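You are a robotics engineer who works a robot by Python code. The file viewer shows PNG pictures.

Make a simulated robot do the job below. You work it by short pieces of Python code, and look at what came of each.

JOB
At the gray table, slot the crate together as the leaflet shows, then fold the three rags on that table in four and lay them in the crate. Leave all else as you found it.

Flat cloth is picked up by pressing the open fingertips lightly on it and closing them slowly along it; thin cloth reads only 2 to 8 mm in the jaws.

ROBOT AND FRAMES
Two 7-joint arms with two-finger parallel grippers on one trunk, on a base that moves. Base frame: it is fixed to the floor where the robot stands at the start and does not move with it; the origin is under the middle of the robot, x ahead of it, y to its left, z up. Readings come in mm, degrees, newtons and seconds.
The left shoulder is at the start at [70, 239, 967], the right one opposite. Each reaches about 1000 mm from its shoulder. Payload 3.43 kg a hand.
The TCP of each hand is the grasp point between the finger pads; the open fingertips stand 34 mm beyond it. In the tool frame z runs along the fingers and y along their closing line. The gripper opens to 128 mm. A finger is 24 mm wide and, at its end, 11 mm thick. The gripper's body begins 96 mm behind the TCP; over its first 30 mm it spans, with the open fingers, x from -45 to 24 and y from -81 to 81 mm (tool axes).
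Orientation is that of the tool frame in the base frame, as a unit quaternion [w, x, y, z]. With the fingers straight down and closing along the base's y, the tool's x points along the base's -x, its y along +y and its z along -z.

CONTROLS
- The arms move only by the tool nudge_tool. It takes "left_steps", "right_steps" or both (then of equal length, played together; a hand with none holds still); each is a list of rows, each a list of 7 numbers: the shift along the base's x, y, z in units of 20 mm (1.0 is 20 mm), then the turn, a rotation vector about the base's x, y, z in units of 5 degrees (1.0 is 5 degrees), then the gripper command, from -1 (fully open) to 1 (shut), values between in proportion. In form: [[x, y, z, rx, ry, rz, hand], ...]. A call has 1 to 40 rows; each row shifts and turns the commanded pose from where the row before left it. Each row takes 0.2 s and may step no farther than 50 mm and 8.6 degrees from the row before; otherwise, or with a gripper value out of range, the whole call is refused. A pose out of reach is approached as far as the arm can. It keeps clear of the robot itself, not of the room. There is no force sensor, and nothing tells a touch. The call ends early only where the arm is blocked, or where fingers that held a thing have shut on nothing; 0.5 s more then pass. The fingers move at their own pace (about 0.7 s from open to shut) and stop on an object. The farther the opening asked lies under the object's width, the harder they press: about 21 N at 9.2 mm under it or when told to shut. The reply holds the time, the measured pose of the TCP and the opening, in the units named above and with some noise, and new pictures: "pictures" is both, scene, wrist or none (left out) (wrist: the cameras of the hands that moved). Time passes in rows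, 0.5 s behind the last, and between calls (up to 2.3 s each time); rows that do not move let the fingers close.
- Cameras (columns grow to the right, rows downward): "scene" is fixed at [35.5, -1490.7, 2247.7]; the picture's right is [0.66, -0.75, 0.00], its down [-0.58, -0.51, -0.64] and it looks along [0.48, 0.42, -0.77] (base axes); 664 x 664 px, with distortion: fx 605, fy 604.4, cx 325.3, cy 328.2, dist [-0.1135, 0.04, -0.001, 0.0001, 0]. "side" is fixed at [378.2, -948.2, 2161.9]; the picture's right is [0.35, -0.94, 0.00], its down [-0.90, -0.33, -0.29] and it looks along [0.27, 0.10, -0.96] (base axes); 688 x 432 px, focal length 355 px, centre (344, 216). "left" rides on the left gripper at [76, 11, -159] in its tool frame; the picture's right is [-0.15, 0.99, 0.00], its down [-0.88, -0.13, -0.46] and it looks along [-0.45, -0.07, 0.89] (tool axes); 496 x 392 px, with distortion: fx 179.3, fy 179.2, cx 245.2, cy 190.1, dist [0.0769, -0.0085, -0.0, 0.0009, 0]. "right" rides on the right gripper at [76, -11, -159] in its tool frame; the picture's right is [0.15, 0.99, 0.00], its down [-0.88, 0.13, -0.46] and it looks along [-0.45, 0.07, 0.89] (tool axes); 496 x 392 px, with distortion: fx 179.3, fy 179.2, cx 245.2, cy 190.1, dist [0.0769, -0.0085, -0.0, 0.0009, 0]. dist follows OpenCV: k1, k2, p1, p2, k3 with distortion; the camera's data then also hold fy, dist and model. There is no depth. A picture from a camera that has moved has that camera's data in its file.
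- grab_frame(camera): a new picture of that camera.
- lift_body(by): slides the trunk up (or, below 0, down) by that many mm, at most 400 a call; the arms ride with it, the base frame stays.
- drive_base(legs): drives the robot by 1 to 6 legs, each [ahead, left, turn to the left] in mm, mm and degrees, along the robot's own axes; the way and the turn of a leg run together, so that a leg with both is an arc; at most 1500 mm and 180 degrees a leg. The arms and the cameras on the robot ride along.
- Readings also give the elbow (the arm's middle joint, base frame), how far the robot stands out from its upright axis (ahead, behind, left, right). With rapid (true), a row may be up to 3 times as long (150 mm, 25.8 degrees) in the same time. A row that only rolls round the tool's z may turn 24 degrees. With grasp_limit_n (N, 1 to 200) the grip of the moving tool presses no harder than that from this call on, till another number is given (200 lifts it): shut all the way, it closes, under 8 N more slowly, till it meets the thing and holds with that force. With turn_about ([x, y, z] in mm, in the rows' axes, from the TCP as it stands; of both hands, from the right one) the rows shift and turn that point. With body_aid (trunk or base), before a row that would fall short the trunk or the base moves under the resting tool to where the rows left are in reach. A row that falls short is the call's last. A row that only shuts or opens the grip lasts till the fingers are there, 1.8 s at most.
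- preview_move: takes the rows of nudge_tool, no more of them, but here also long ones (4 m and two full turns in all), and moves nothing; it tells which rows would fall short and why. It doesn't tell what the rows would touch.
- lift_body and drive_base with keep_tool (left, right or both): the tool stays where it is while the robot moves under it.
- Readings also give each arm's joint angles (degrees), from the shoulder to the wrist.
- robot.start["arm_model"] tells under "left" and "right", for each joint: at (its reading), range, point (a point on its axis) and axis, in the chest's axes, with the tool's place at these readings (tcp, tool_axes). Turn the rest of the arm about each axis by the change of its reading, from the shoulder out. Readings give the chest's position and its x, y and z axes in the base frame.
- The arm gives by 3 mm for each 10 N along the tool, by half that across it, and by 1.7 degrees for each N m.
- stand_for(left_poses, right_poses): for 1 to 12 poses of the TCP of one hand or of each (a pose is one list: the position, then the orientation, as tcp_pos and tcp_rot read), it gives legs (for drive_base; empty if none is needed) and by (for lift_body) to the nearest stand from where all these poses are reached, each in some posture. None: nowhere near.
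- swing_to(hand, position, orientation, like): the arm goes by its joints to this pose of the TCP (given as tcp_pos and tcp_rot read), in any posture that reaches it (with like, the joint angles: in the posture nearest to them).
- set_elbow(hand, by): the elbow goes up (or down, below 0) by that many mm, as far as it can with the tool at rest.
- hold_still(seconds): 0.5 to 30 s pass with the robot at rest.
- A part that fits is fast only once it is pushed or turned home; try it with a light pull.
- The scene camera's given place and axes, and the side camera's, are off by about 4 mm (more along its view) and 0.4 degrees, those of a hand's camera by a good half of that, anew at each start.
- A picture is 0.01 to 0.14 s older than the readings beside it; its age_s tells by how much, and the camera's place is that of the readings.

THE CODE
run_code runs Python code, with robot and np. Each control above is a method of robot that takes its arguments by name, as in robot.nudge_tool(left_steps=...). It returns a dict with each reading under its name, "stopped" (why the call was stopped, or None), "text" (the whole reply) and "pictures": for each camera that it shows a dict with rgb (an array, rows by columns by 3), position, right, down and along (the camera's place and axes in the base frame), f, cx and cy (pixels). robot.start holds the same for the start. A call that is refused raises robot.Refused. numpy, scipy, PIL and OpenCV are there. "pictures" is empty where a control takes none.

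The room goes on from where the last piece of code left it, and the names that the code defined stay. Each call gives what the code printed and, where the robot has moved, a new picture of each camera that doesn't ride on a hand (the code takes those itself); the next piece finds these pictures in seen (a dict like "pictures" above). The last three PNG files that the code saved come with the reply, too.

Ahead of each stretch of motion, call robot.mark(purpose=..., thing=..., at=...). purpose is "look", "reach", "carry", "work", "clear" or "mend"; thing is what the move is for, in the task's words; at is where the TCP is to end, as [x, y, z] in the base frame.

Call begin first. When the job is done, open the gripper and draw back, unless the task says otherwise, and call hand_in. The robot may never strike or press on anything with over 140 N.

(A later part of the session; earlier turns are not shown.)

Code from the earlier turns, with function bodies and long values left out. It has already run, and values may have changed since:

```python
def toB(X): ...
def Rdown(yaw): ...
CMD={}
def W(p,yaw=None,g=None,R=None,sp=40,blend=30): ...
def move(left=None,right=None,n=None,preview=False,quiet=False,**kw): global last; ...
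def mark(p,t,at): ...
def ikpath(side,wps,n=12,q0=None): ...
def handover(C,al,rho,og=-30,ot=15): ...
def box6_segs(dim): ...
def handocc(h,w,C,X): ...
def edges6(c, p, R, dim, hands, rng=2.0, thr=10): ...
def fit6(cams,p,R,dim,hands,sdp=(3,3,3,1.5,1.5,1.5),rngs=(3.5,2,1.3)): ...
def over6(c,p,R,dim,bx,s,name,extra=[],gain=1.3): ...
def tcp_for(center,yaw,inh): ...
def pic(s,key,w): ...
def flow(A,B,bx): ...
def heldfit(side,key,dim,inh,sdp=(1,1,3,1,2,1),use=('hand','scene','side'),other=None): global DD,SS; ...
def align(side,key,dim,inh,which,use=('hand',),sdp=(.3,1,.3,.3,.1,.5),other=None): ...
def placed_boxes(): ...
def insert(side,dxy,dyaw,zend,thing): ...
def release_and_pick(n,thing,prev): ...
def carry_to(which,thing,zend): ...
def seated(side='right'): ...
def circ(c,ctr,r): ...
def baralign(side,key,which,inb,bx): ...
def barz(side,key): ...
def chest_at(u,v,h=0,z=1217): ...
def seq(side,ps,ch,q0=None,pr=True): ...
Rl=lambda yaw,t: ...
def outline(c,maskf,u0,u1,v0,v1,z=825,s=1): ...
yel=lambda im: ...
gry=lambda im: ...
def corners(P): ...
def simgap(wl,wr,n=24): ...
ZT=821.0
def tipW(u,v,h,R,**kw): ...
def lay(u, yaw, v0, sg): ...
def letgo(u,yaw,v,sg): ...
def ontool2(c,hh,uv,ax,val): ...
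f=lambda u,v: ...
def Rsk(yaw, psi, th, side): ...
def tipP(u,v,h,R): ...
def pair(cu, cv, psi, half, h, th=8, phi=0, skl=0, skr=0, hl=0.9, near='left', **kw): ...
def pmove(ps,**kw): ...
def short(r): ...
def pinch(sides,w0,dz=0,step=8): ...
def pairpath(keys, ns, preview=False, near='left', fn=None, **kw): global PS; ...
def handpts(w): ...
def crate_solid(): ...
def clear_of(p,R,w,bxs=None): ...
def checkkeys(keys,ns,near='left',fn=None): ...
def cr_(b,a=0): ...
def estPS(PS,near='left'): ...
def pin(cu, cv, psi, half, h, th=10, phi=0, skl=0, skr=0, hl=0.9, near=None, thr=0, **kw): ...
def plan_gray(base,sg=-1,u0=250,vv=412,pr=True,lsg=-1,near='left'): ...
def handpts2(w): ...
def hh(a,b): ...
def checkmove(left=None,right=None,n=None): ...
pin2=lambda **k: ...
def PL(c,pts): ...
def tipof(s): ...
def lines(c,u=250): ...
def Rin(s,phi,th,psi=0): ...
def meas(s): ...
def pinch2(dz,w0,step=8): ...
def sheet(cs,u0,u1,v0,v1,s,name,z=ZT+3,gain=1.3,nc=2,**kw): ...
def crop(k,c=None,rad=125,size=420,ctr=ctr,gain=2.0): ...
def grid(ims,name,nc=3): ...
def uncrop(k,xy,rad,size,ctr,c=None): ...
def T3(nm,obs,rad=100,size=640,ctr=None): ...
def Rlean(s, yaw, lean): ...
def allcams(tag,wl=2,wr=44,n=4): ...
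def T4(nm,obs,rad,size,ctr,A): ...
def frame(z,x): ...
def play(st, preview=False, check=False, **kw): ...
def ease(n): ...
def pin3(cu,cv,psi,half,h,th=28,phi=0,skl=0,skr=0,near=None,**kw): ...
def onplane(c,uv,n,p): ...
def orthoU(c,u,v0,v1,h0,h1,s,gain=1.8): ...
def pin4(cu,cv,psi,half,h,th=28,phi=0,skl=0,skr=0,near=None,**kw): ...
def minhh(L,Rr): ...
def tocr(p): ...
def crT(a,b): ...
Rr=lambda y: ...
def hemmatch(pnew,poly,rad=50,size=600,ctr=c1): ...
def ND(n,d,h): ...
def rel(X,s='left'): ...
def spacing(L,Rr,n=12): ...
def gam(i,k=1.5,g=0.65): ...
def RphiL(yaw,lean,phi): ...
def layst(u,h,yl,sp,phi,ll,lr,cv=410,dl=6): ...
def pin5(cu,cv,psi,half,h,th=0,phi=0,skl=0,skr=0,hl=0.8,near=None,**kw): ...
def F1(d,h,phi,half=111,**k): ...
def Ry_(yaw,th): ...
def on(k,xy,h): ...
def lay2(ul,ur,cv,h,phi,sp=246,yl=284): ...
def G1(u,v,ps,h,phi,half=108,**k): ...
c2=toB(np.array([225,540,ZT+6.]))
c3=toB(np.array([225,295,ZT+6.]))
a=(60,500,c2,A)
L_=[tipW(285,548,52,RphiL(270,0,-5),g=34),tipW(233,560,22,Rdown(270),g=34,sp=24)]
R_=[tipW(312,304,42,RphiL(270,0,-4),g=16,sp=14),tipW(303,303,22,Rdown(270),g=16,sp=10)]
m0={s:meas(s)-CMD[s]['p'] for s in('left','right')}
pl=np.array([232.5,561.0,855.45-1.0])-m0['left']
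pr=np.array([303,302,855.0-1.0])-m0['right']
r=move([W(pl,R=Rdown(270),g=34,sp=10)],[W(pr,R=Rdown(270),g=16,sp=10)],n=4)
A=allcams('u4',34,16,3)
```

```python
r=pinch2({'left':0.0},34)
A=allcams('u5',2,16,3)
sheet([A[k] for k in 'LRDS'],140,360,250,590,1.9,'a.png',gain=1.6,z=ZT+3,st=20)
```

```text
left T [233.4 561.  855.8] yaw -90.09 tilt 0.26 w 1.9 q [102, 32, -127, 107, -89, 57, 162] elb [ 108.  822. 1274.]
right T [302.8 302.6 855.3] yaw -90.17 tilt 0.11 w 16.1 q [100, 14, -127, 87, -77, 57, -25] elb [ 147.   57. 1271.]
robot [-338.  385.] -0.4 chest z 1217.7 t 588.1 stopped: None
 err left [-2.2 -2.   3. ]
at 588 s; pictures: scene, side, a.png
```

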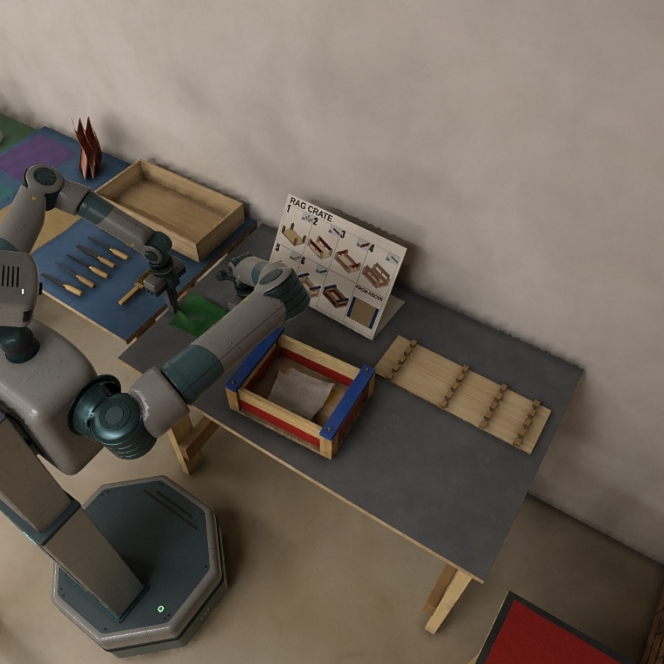

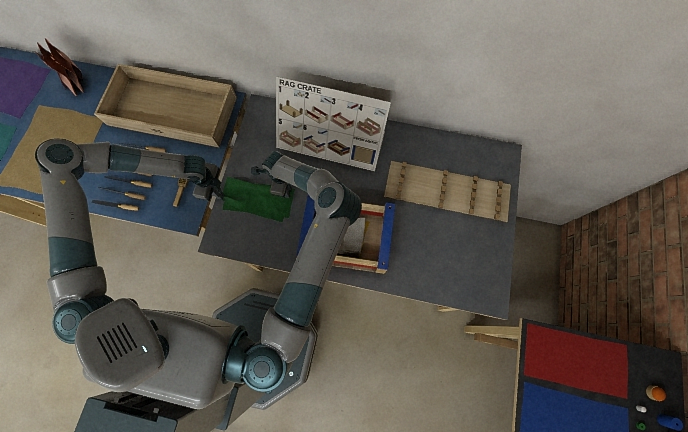

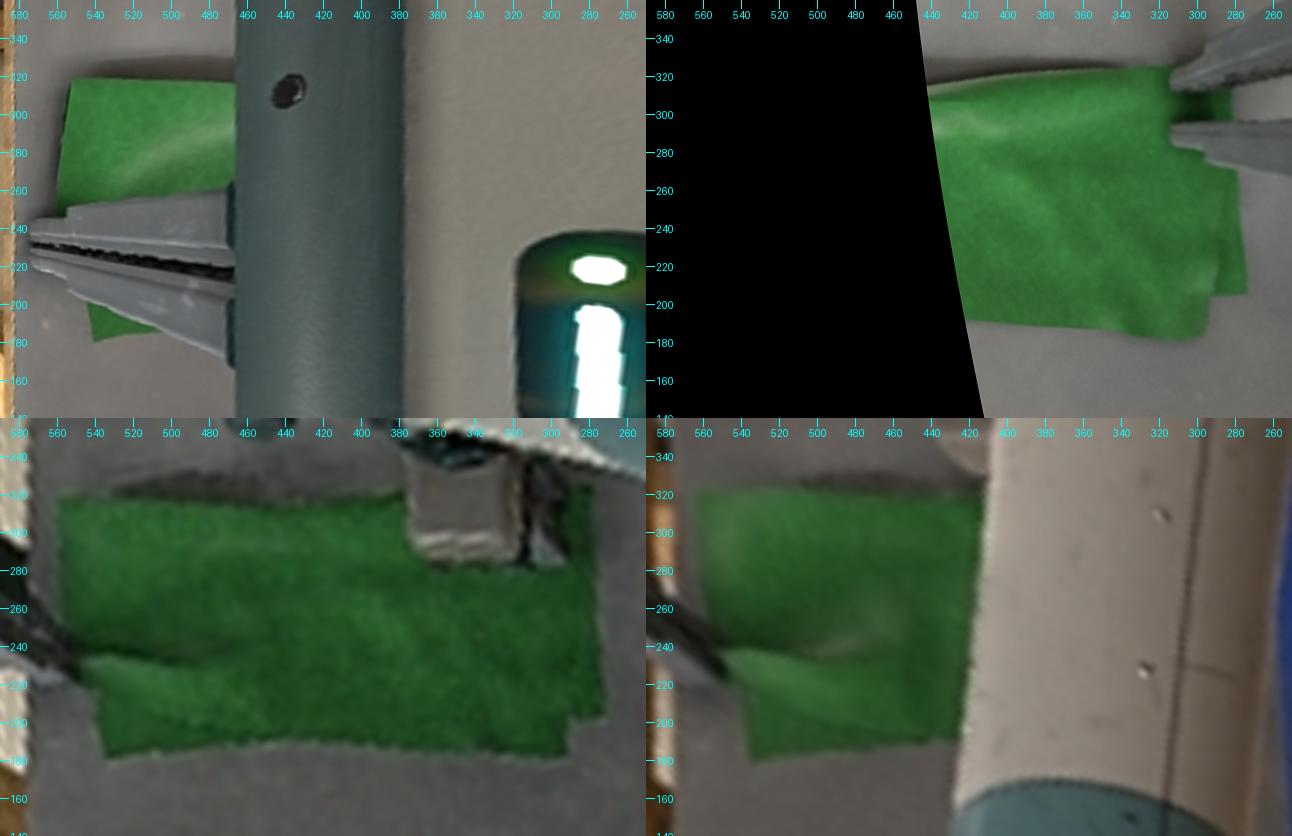

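```python
p0=CMD['left']['p'].copy()
wp=[W(p0+[-2,-1,7],R=Rdown(270),g=0,sp=8,blend=3),W(p0+[-15,-7,13],R=Rdown(267),g=0,sp=9,blend=5),W(p0+[-27,-14,10],R=Rdown(263),g=0,sp=9)]
r=move(wp,preview=True)
mark('work','green rag',wp[-1]['p'])
r=move(wp)
A=allcams('u6',2,16,4)
sheet([A[k] for k in 'LRDS'],140,360,250,590,1.9,'a.png',gain=1.6,z=ZT+3,st=20)
```

```text
6 rows: every row is in reach
left T [206.4 547.5 864.6] yaw -97.06 tilt 0.47 w 1.9 q [100, 33, -124, 112, -92, 60, 160] elb [ 106.  827. 1269.]
right T [302.9 302.6 855.3] yaw -90.17 tilt 0.11 w 16.1 q [100, 14, -127, 87, -77, 57, -25] elb [ 147.   57. 1272.]
robot [-338.  385.] -0.4 chest z 1217.9 t 589.8 stopped: None
 err left [-0.7 -1.5  1.7] [-0.37  0.29 -0.07]
at 590 s; pictures: scene, side, a.png
```

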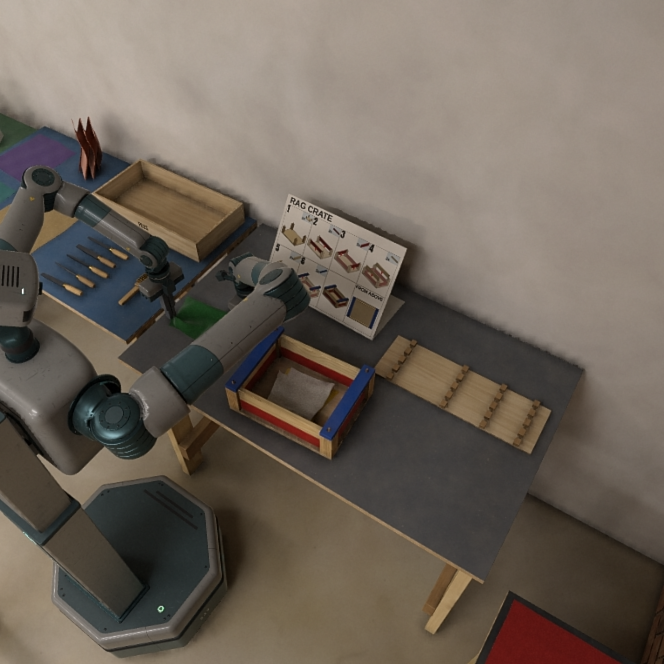

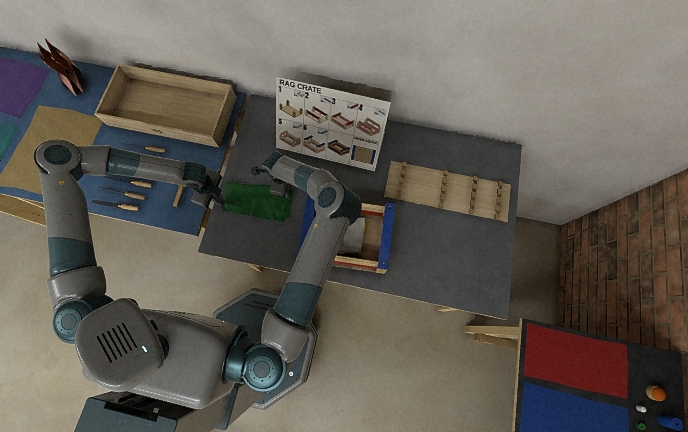

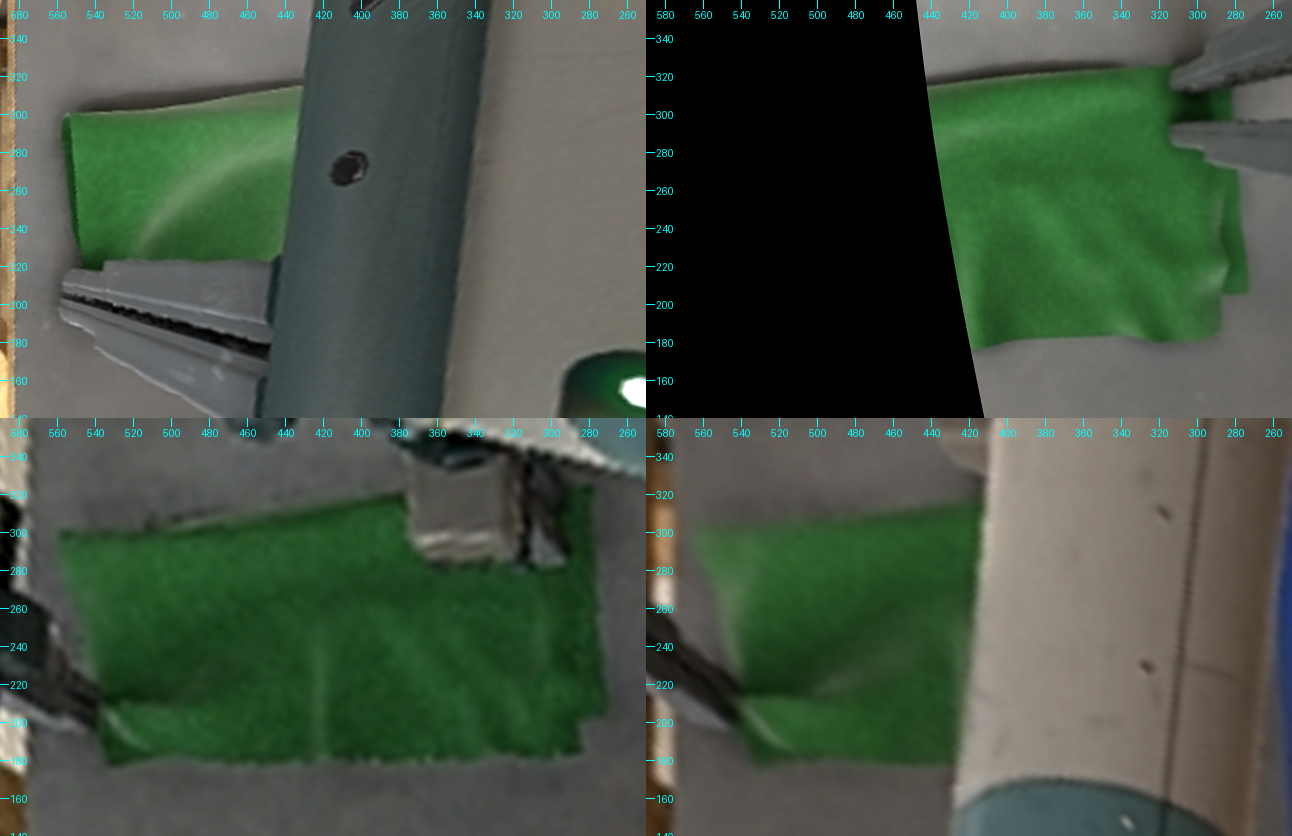

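```python
p0=CMD['left']['p'].copy(); Rl=CMD['left']['R']; pr=CMD['right']['p'].copy(); Rr_=CMD['right']['R']
eu=np.array([np.cos(np.radians(-7)),np.sin(np.radians(-7)),0])
st=[]
for du,dz,g_,dr in((0,-6.5,0,3),(-3,-7,0,9),(-9,-7,16,18),(-14,-6,30,28),(-15,2,32,36),(-15,18,32,42),(-13,32,34,45)):
    st.append({'left':(p0+eu*du+[0,0,dz],Rl,float(g_)),'right':(pr+[0,0,dr],Rr_,16.)})
play(st,preview=True)
mark('clear','green rag',st[-1]['left'][0])
r=play(st)
A=allcams('u7',34,16,4)
sheet([A[k] for k in 'LRDS'],140,360,250,590,1.9,'a.png',gain=1.6,z=ZT+3,st=20)
```

```text
max step [(16, np.float64(0.0)), (10, np.float64(0.0))]
every row is in reach
left T [193.4 549.3 896.6] yaw -97.06 tilt 0.58 w 34.1 q [103, 35, -122, 116, -90, 63, 161] elb [  97.  839. 1286.]
right T [302.7 302.2 898.7] yaw -90.17 tilt 0.26 w 16.1 q [104, 16, -125, 89, -75, 60, -25] elb [ 140.   47. 1298.]
robot [-338.  385.] -0.4 chest z 1217.9 t 591.9 stopped: None
 err left [-0.8 -1.2  1.7]
 err right [-1.1  0.2 -1.5]
at 592 s; pictures: scene, side, a.png
```

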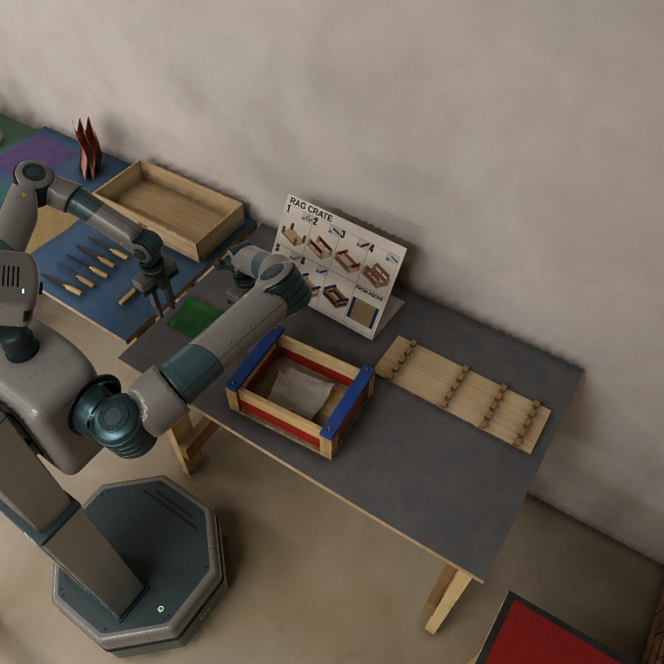

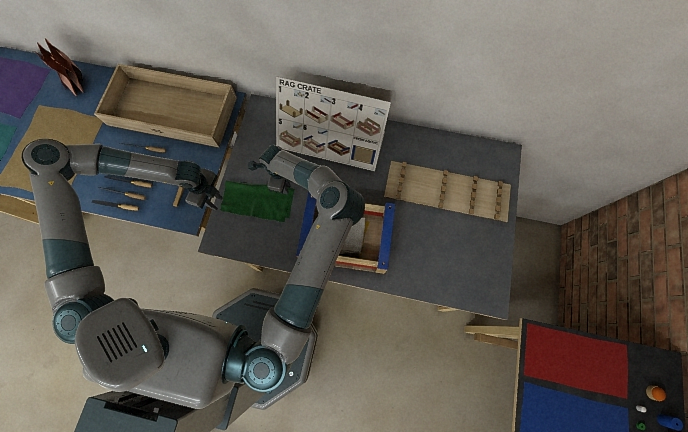

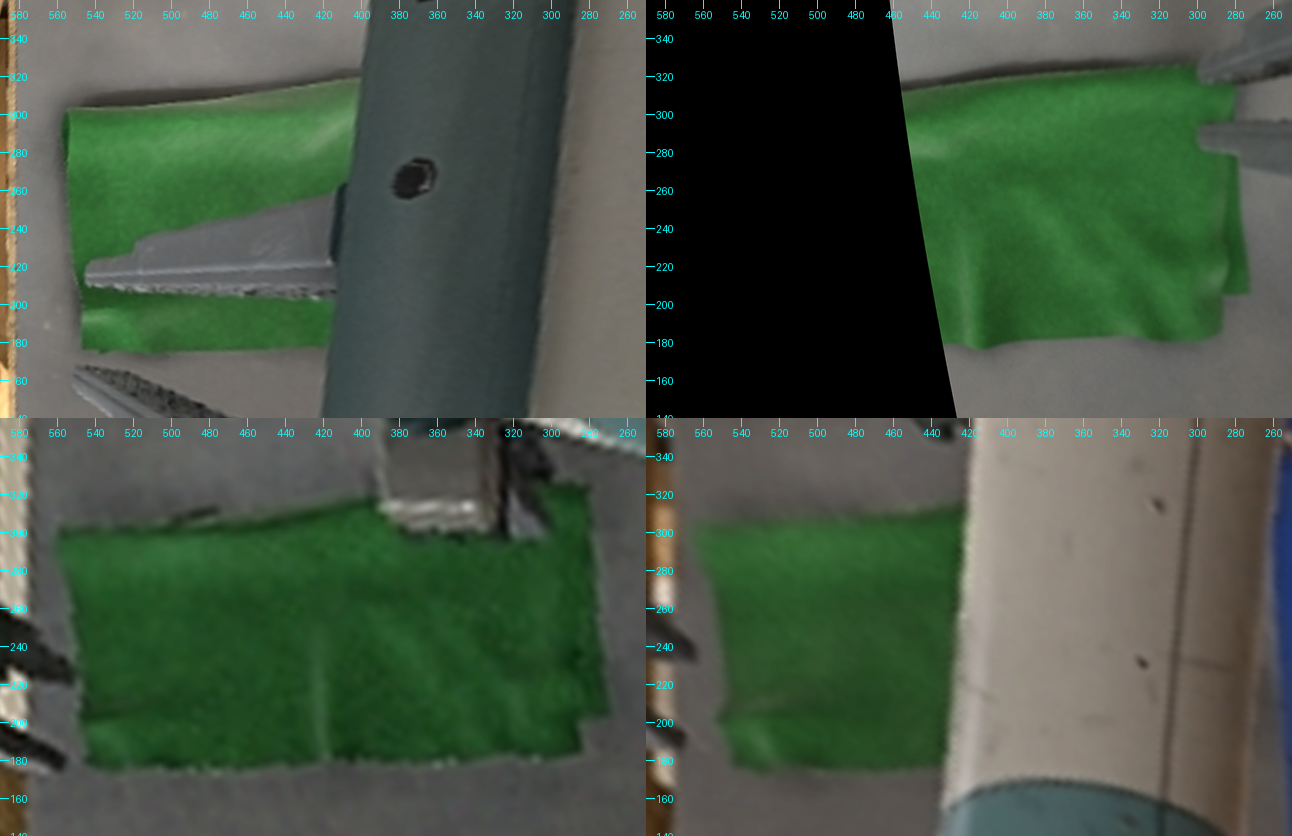

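```python
end=pair(253,413,5.5,31.5,30,th=12,near='right',g=54)
L_=[tipW(290,535,62,Ry_(240,4),g=44),tipW(322,480,64,Ry_(208,10),g=52),tipW(303,432,48,Ry_(190,12),g=54),end['left']]
R_=[tipW(235,305,62,Ry_(298,2),g=36),tipW(192,350,64,Ry_(335,8),g=52),tipW(202,395,48,Ry_(359,12),g=54),end['right']]
m=minhh(L_,R_); print(m); checkmove(L_,R_); r=move(L_,R_,preview=True)
if m>22 and 'every row' in r['text']:
    mark('reach','green rag',end['right']['p'])
    r=move(L_,R_)
    A=allcams('u8',54,54,4)
    sheet([A[k] for k in 'RL'],140,360,250,590,1.9,'a.png',gain=1.6,z=ZT+3,st=20)
```

```text
28.451990264342996
14 rows (hands, crate, table): [(96, 86, 43), (84, 84, 48), (80, 83, 54), (91, 84, 59), (106, 87, 60), (104, 91, 61), (102, 97, 61), (97, 103, 61), (90, 109, 60), (86, 120, 58), (80, 132, 53), (73, 142, 48), (48, 149, 37), (28, 150, 28)]
14 rows: every row is in reach
left T [289.9 414.9 886.5] yaw -174.92 tilt 12.24 w 54.2 q [92, 14, -109, 77, -73, 77, 65] elb [ 157.  689. 1221.]
right T [214.2 409.6 883.1] yaw 5.66 tilt 11.81 w 53.9 q [105, 5, -125, 106, -98, 55, -83] elb [ 148.  127. 1311.]
robot [-338.  385.] -0.4 chest z 1218.1 t 595.3 stopped: None
 err left [-1.5 -1.8  1.3] [ 0.02  0.25 -0.43]
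 err right [-0.4  0.3 -1.2] [0.05 0.2  0.17]
at 595 s; pictures: scene, side, a.png
```

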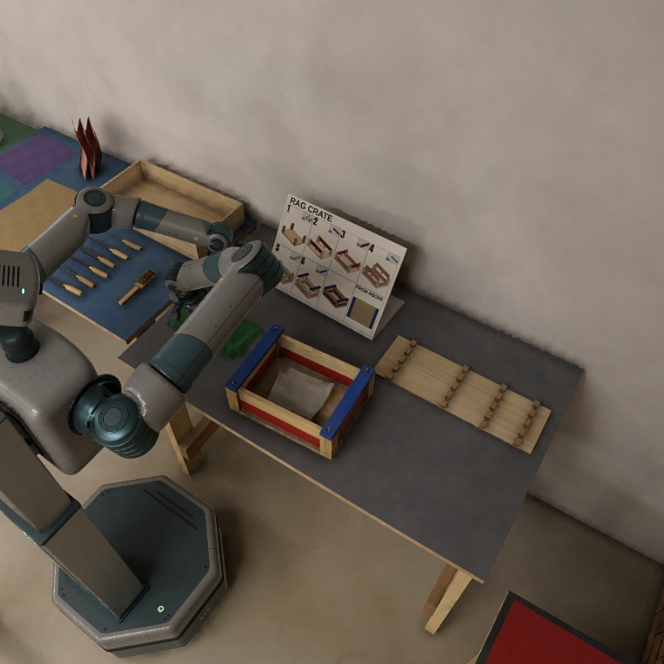

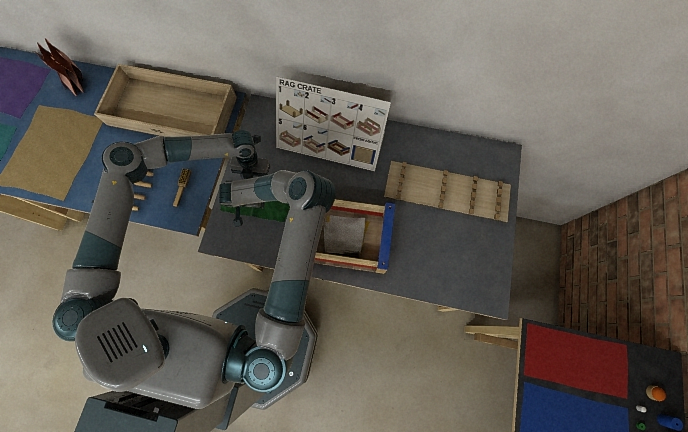

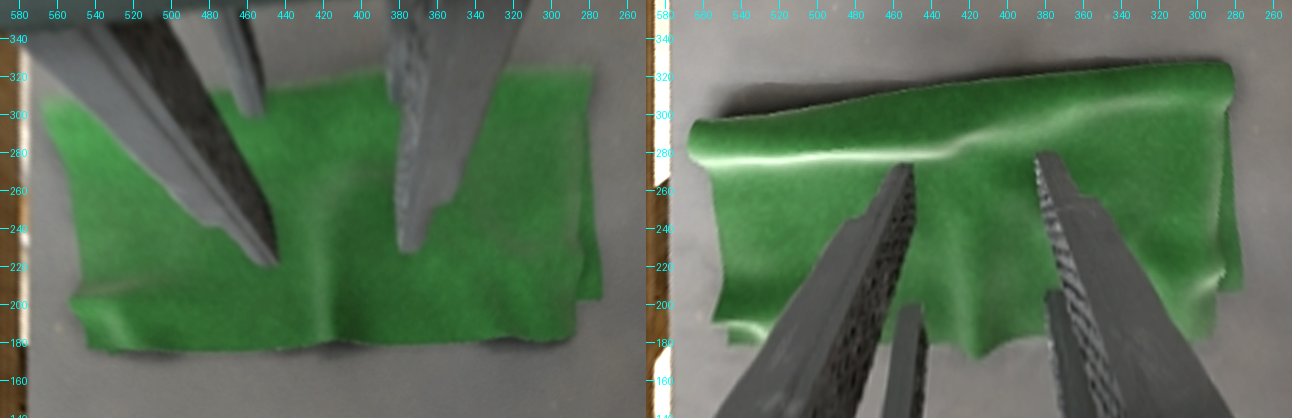

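```python
m0={s:meas(s)-CMD[s]['p'] for s in('left','right')}; print(m0)
k=pair(252.5,414,4.8,31.5,2.0,th=12,near='right',g=54,sp=12)
for s,zc in(('left',858.0),('right',857.15)): k[s]['p'][2]=zc-1.2-m0[s][2]; k[s]['p'][:2]-=0.7*m0[s][:2]
r=pmove([k],n=4)
for s in m0: print(s,meas(s).round(2),'held up by',(meas(s)-CMD[s]['p']-m0[s]).round(2))
A=allcams('u9',54,54,3)
sheet([A[k] for k in 'RL'],140,360,250,590,1.9,'a.png',gain=1.6,z=ZT+3,st=20)
```

```text
{'left': array([-3.04091393, -0.39233497,  1.4001513 ]), 'right': array([-0.75714642, -1.28981627, -1.3311849 ])}
left T [292.1 415.8 857.5] yaw -175.38 tilt 12.25 w 54.2 q [89, 13, -110, 75, -74, 76, 63] elb [ 157.  685. 1202.]
right T [214.  411.9 856.9] yaw 4.74 tilt 11.67 w 53.9 q [102, 4, -127, 105, -100, 54, -81] elb [ 152.  137. 1293.]
robot [-338.  385.] -0.4 chest z 1218.7 t 596.7 stopped: None
 err left [-1.  -1.7  2.1] [-0.03  0.25 -0.18]
 err right [-0.6  0.2 -0.4] [-0.08  0.33 -0.07]
left [290.56 417.26 857.57] held up by [0.54 0.15 0.77]
right [213.71 410.4  856.79] held up by [-0.13  0.01  0.84]
at 597 s; pictures: scene, side, a.png
```

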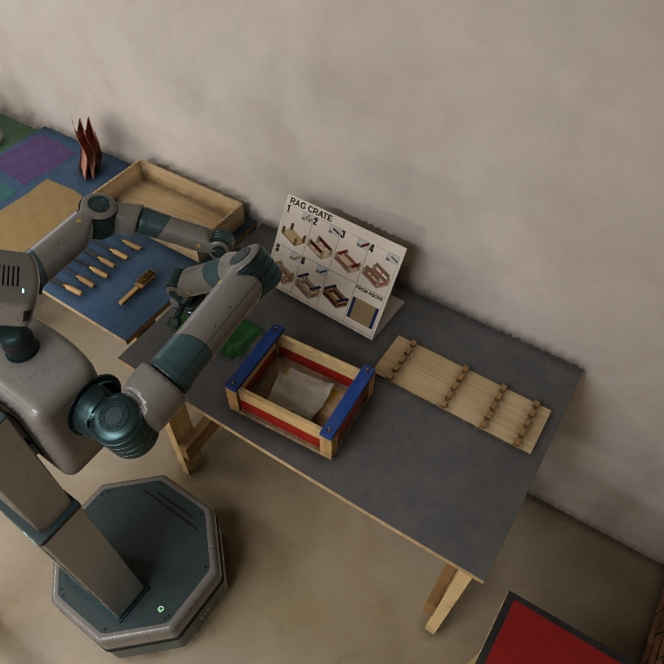

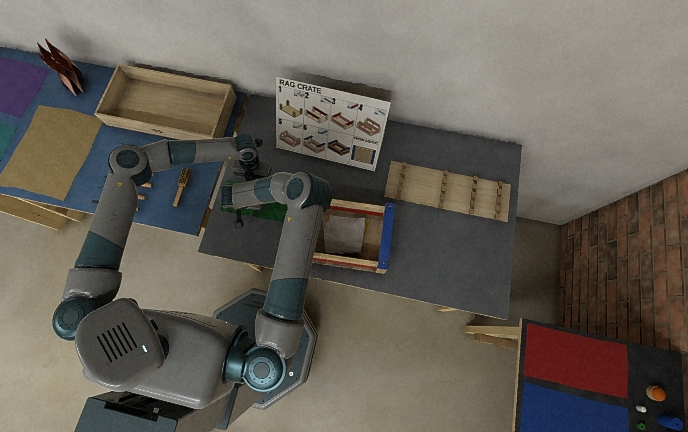

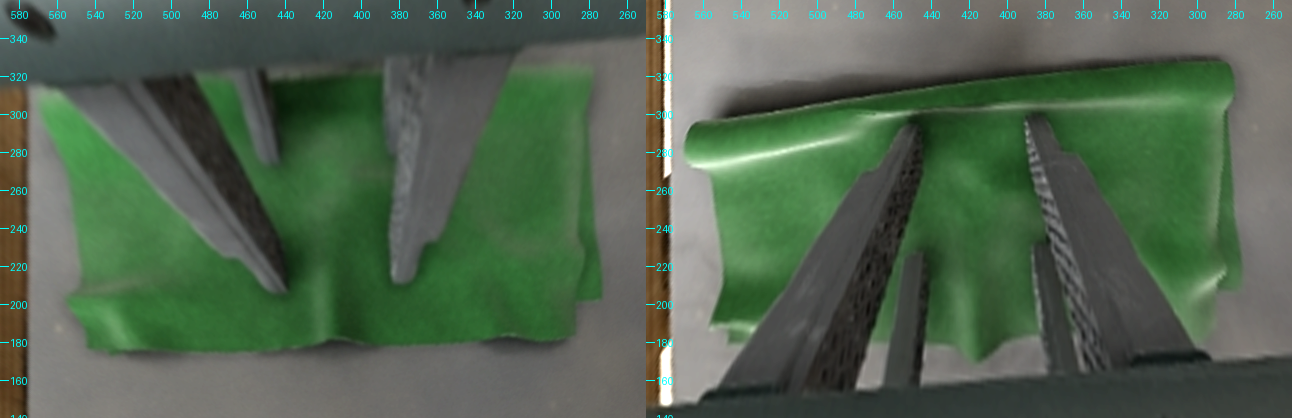

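```python
mark('work','green rag',CMD['right']['p'])
r=pinch2({'left':-0.7,'right':-0.7},54)
A=allcams('t0',4,4,4)
sheet([A[k] for k in 'RL'],140,360,250,590,1.9,'a.png',gain=1.6,z=ZT+3,st=20)
grid([gam(crop('L',A['L'],55,600,toB(np.array([300,420,ZT+10.])),1.0),1.4,0.8),gam(crop('R',A['R'],55,600,toB(np.array([200,410,ZT+10.])),1.0),1.4,0.8)],'b.png',2)
```

```text
left T [292.  415.4 857.5] yaw -175.39 tilt 12.37 w 9.6 q [89, 13, -110, 75, -74, 76, 63] elb [ 157.  684. 1201.]
right T [213.7 411.7 856.7] yaw 4.85 tilt 11.91 w 10.2 q [102, 4, -127, 105, -101, 54, -81] elb [ 152.  137. 1293.]
robot [-338.  385.] -0.4 chest z 1218.7 t 598.6 stopped: None
 err left [-2.4 -0.7  2.8]
 err right [-1.3 -1.4 -0. ]
at 599 s; pictures: scene, side, a.png, b.png
```

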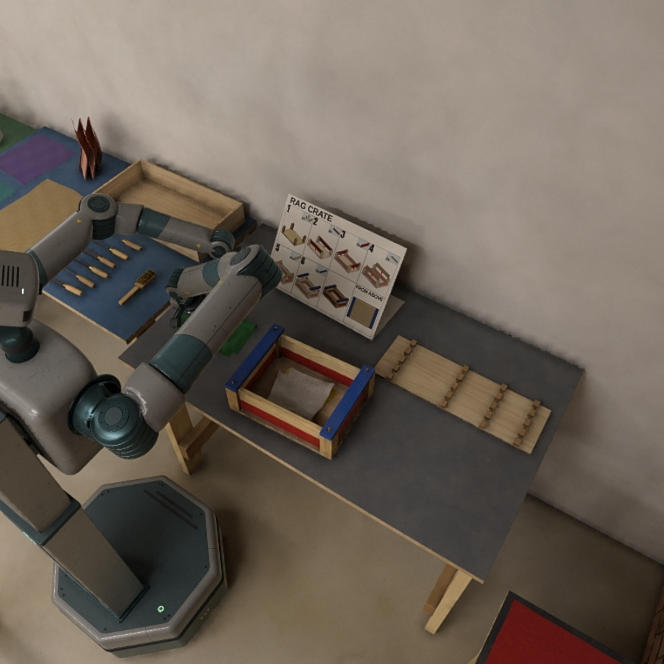

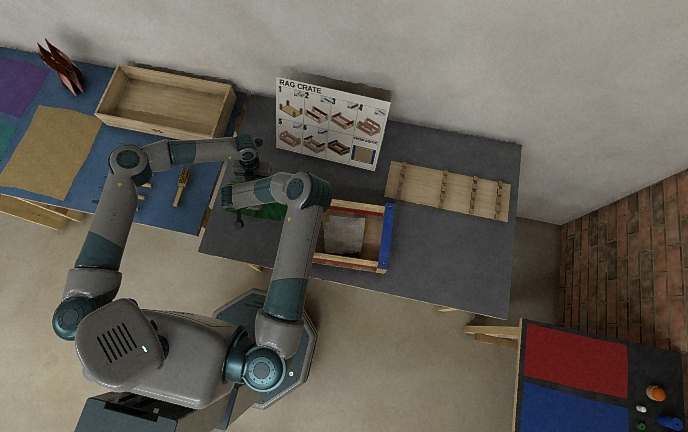

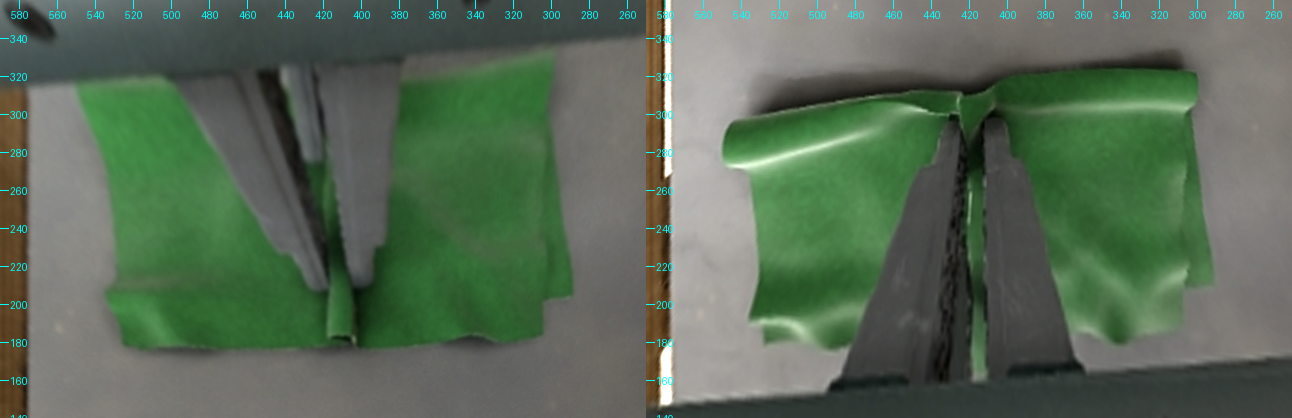

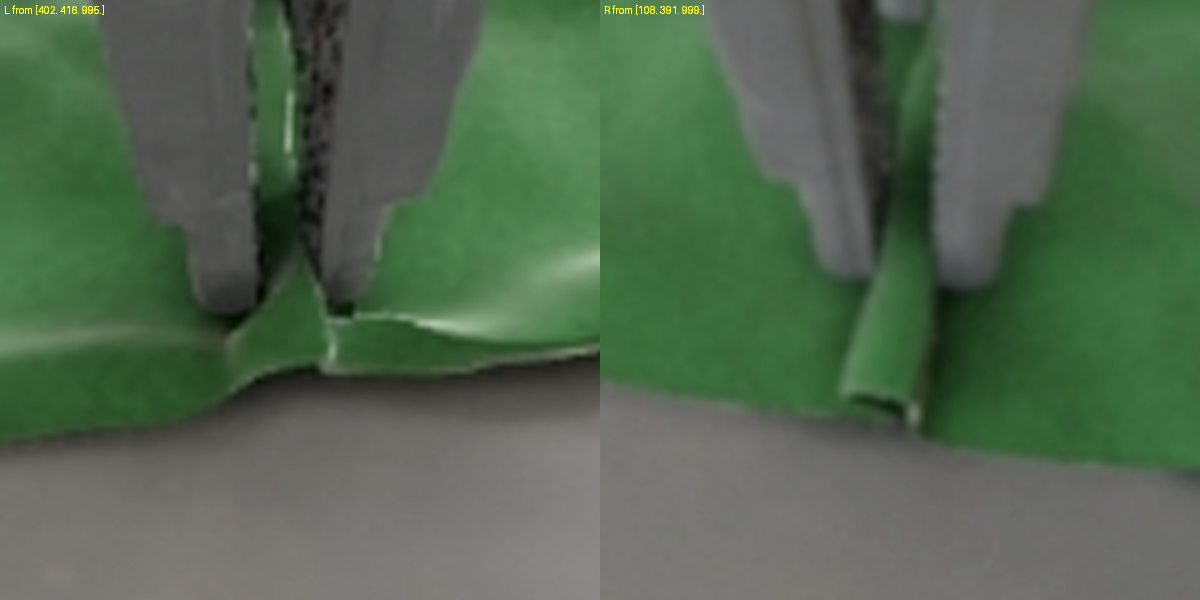

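```python
base={s:(CMD[s]['p'].copy(),CMD[s]['R'].copy()) for s in('left','right')}
ev=np.array([-np.sin(np.radians(4.8)),np.cos(np.radians(4.8)),0])
st=[]
for dv,dz,g_ in((0,2.6,0),(0,3.2,14),(2,3.2,44),(6.5,3.0,44),(6.5,0.2,44)):
    st.append({s:(base[s][0]+ev*dv+[0,0,dz],base[s][1],float(g_)) for s in base})
mark('mend','green rag',st[-1]['right'][0])
r=play(st)
for s in m0: print(s,meas(s).round(2),'held up by',(meas(s)-CMD[s]['p']-m0[s]).round(2))
A=allcams('t1',44,44,4)
sheet([A[k] for k in 'RL'],140,360,250,590,1.9,'a.png',gain=1.6,z=ZT+3,st=20)
grid([gam(crop('L',A['L'],55,600,toB(np.array([300,420,ZT+10.])),1.0),1.4,0.8),gam(crop('R',A['R'],55,600,toB(np.array([200,410,ZT+10.])),1.0),1.4,0.8)],'b.png',2)
```

```text
left T [291.8 422.2 857.4] yaw -175.51 tilt 12.38 w 44.0 q [89, 14, -110, 75, -74, 76, 62] elb [ 157.  690. 1202.]
right T [213.2 418.1 856.8] yaw 4.85 tilt 11.79 w 43.7 q [102, 3, -126, 104, -100, 54, -81] elb [ 152.  142. 1291.]
robot [-338.  385.] -0.4 chest z 1218.8 t 600.1 stopped: None
 err left [-0.7 -1.8  2.5]
 err right [-0.8 -0.1  0. ]
left [290.4  423.67 857.41] held up by [0.93 0.09 1.11]
right [212.87 416.52 856.74] held up by [-0.42 -0.35  1.29]
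at 600 s; pictures: scene, side, a.png, b.png
```

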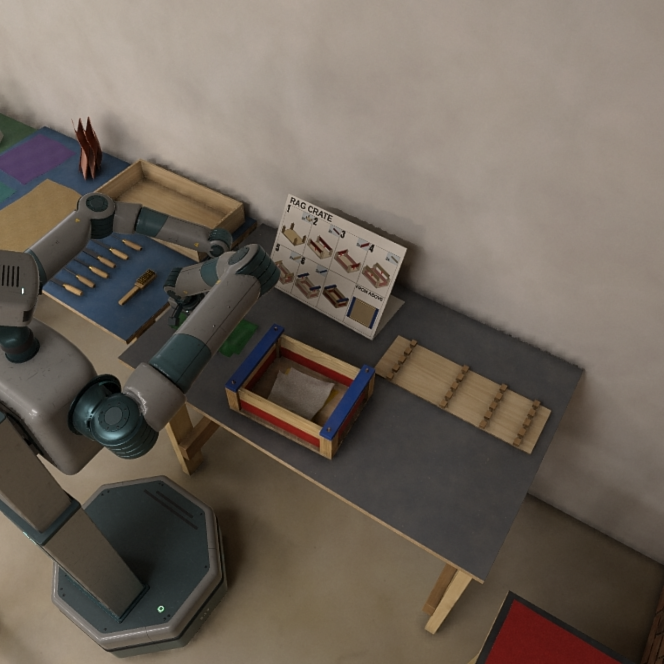

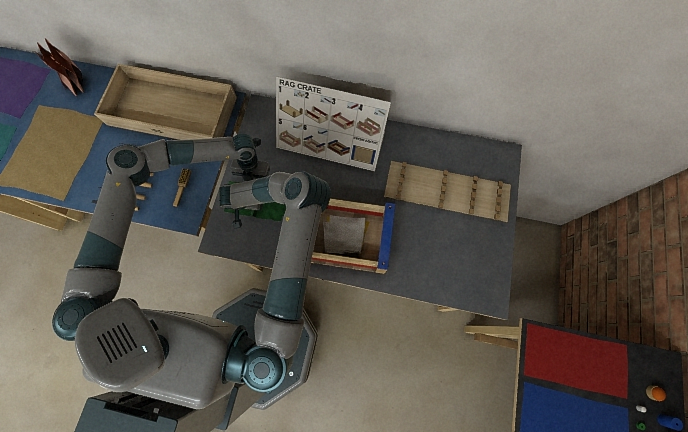

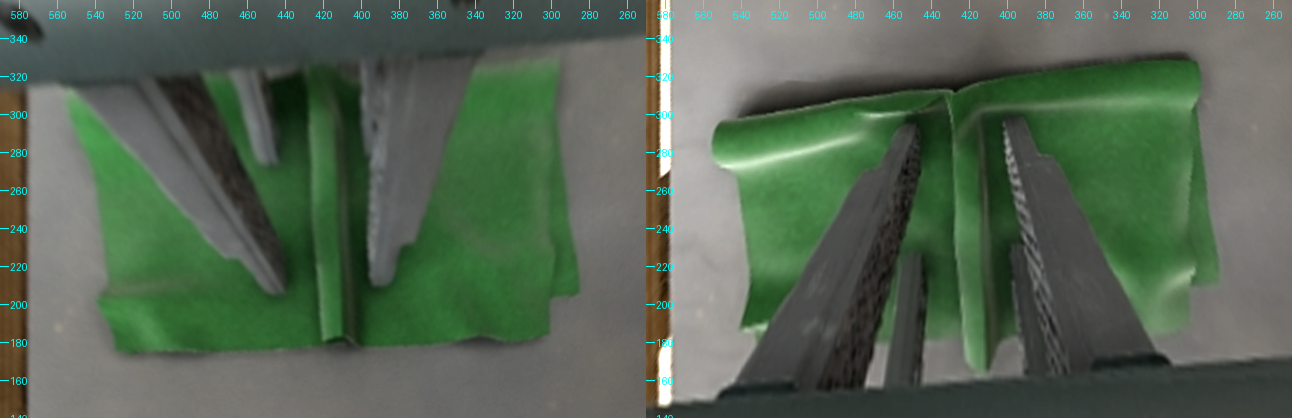

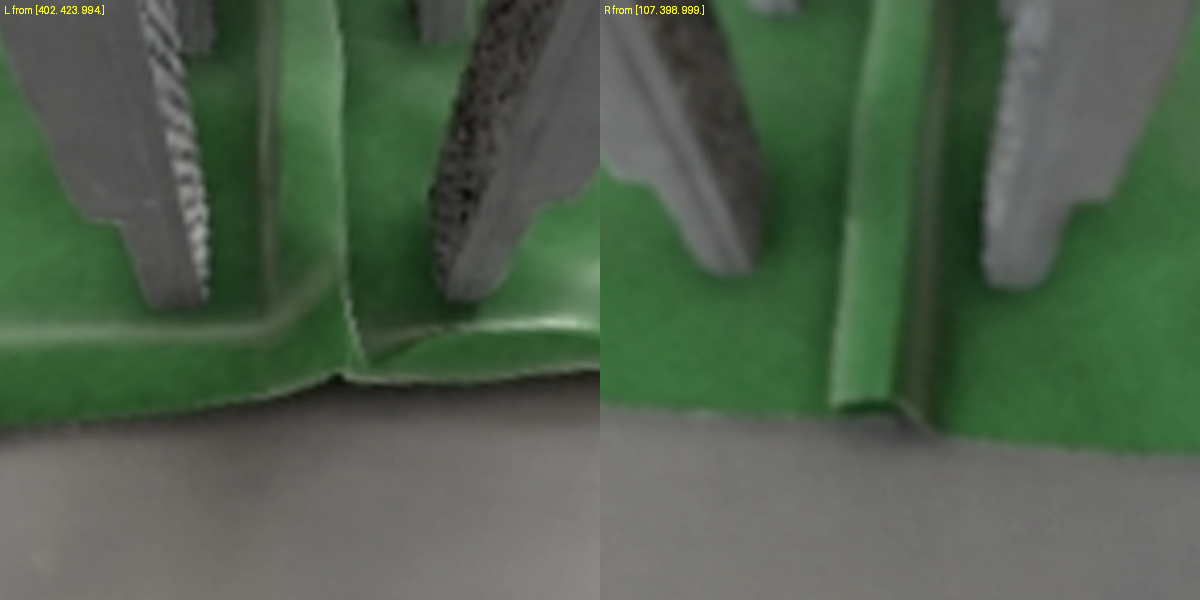

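```python
mark('work','green rag',CMD['right']['p'])
r=pinch2({'left':-0.35,'right':-0.2},44,step=7)
A=allcams('t2',4,4,4)
sheet([A[k] for k in 'RL'],140,360,250,590,1.9,'a.png',gain=1.6,z=ZT+3,st=20)
grid([gam(crop('L',A['L'],55,600,toB(np.array([300,424,ZT+10.])),1.0),1.4,0.8),gam(crop('R',A['R'],55,600,toB(np.array([200,416,ZT+10.])),1.0),1.4,0.8)],'b.png',2)
```

```text
left T [291.6 421.8 857.4] yaw -175.39 tilt 12.37 w 8.4 q [89, 14, -110, 76, -74, 76, 63] elb [ 157.  690. 1202.]
right T [213.6 418.6 856.8] yaw 4.86 tilt 11.78 w 5.0 q [102, 3, -126, 104, -100, 54, -81] elb [ 152.  143. 1291.]
robot [-338.  385.] -0.4 chest z 1218.6 t 601.5 stopped: None
 err left [-2.4 -0.7  2.9]
 err right [-0.8 -1.1  0.2]
at 602 s; pictures: scene, side, a.png, b.png
```

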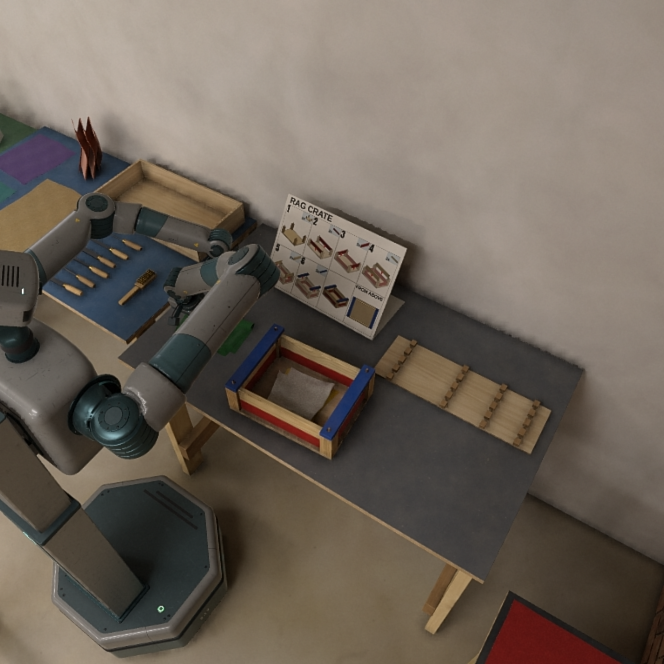

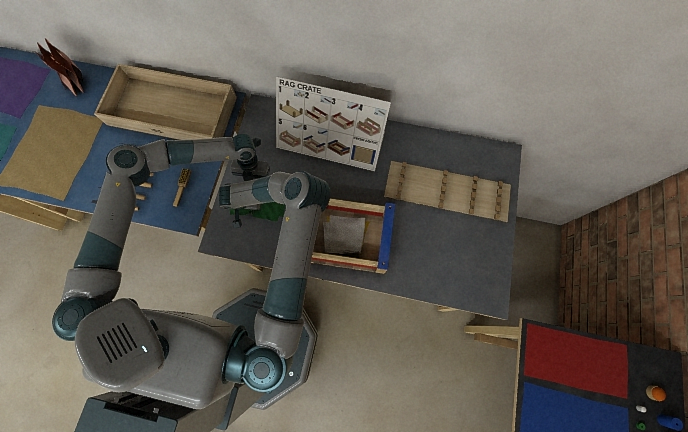

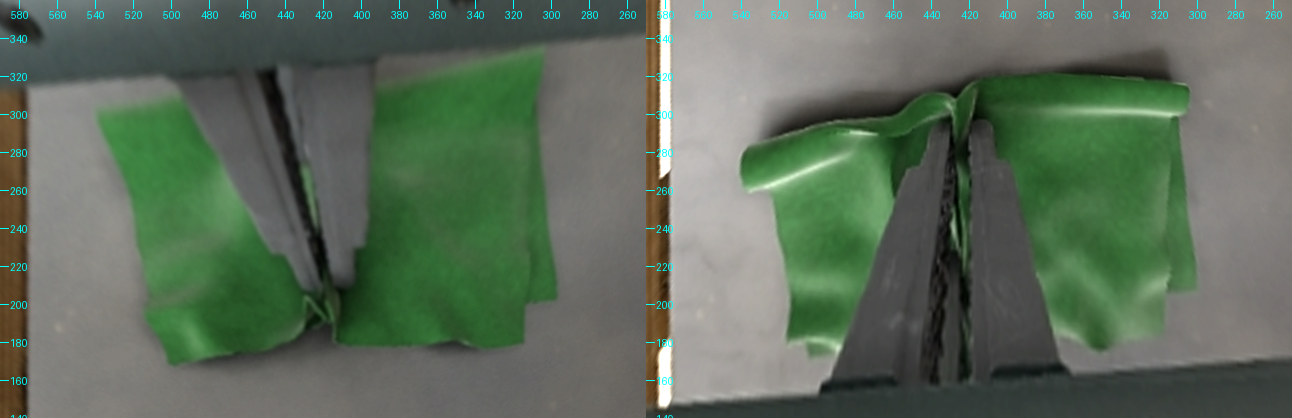

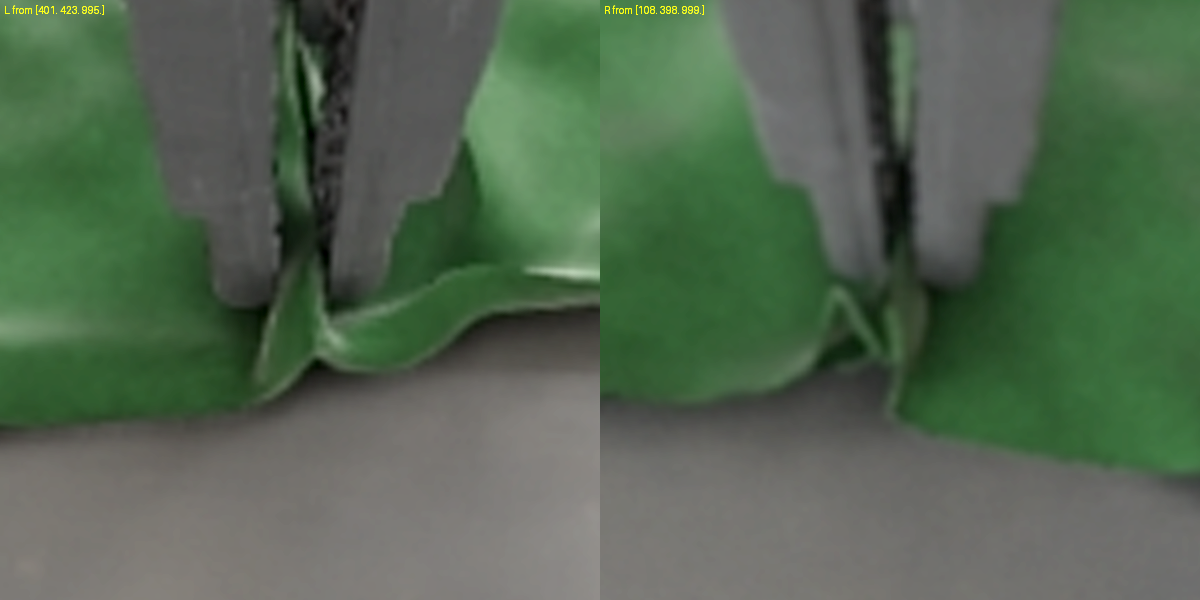

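```python
st=[]
base={s:(CMD[s]['p'].copy(),CMD[s]['R'].copy()) for s in('left','right')}
for dz in(2.0,6,15,28,44,58):
    st.append({s:(base[s][0]+[0,0,dz],base[s][1],0.) for s in base})
r=play(st)
A=allcams('t3',6,4,4)
cc=toB(np.array([255,420,ZT+30.]))
grid([gam(crop(k,A[k],120,700,cc,1.0),1.3,0.8) for k in 'LR'],'a.png',2)
sheet([A[k] for k in 'RL'],140,360,250,590,1.9,'b.png',gain=1.6,z=ZT+3,st=20)
```

```text
left T [291.9 422.6 913.9] yaw -175.39 tilt 12.37 w 8.4 q [94, 15, -108, 78, -72, 79, 64] elb [ 155.  698. 1235.]
right T [214.1 418.5 913.7] yaw 4.85 tilt 11.79 w 4.3 q [108, 4, -123, 106, -94, 56, -84] elb [ 142.  133. 1334.]
robot [-338.  385.] -0.4 chest z 1218.2 t 603.6 stopped: None
 err left [-0.7 -1.4  1.4]
 err right [ 0.   0.4 -0.9]
at 604 s; pictures: scene, side, a.png, b.png
```

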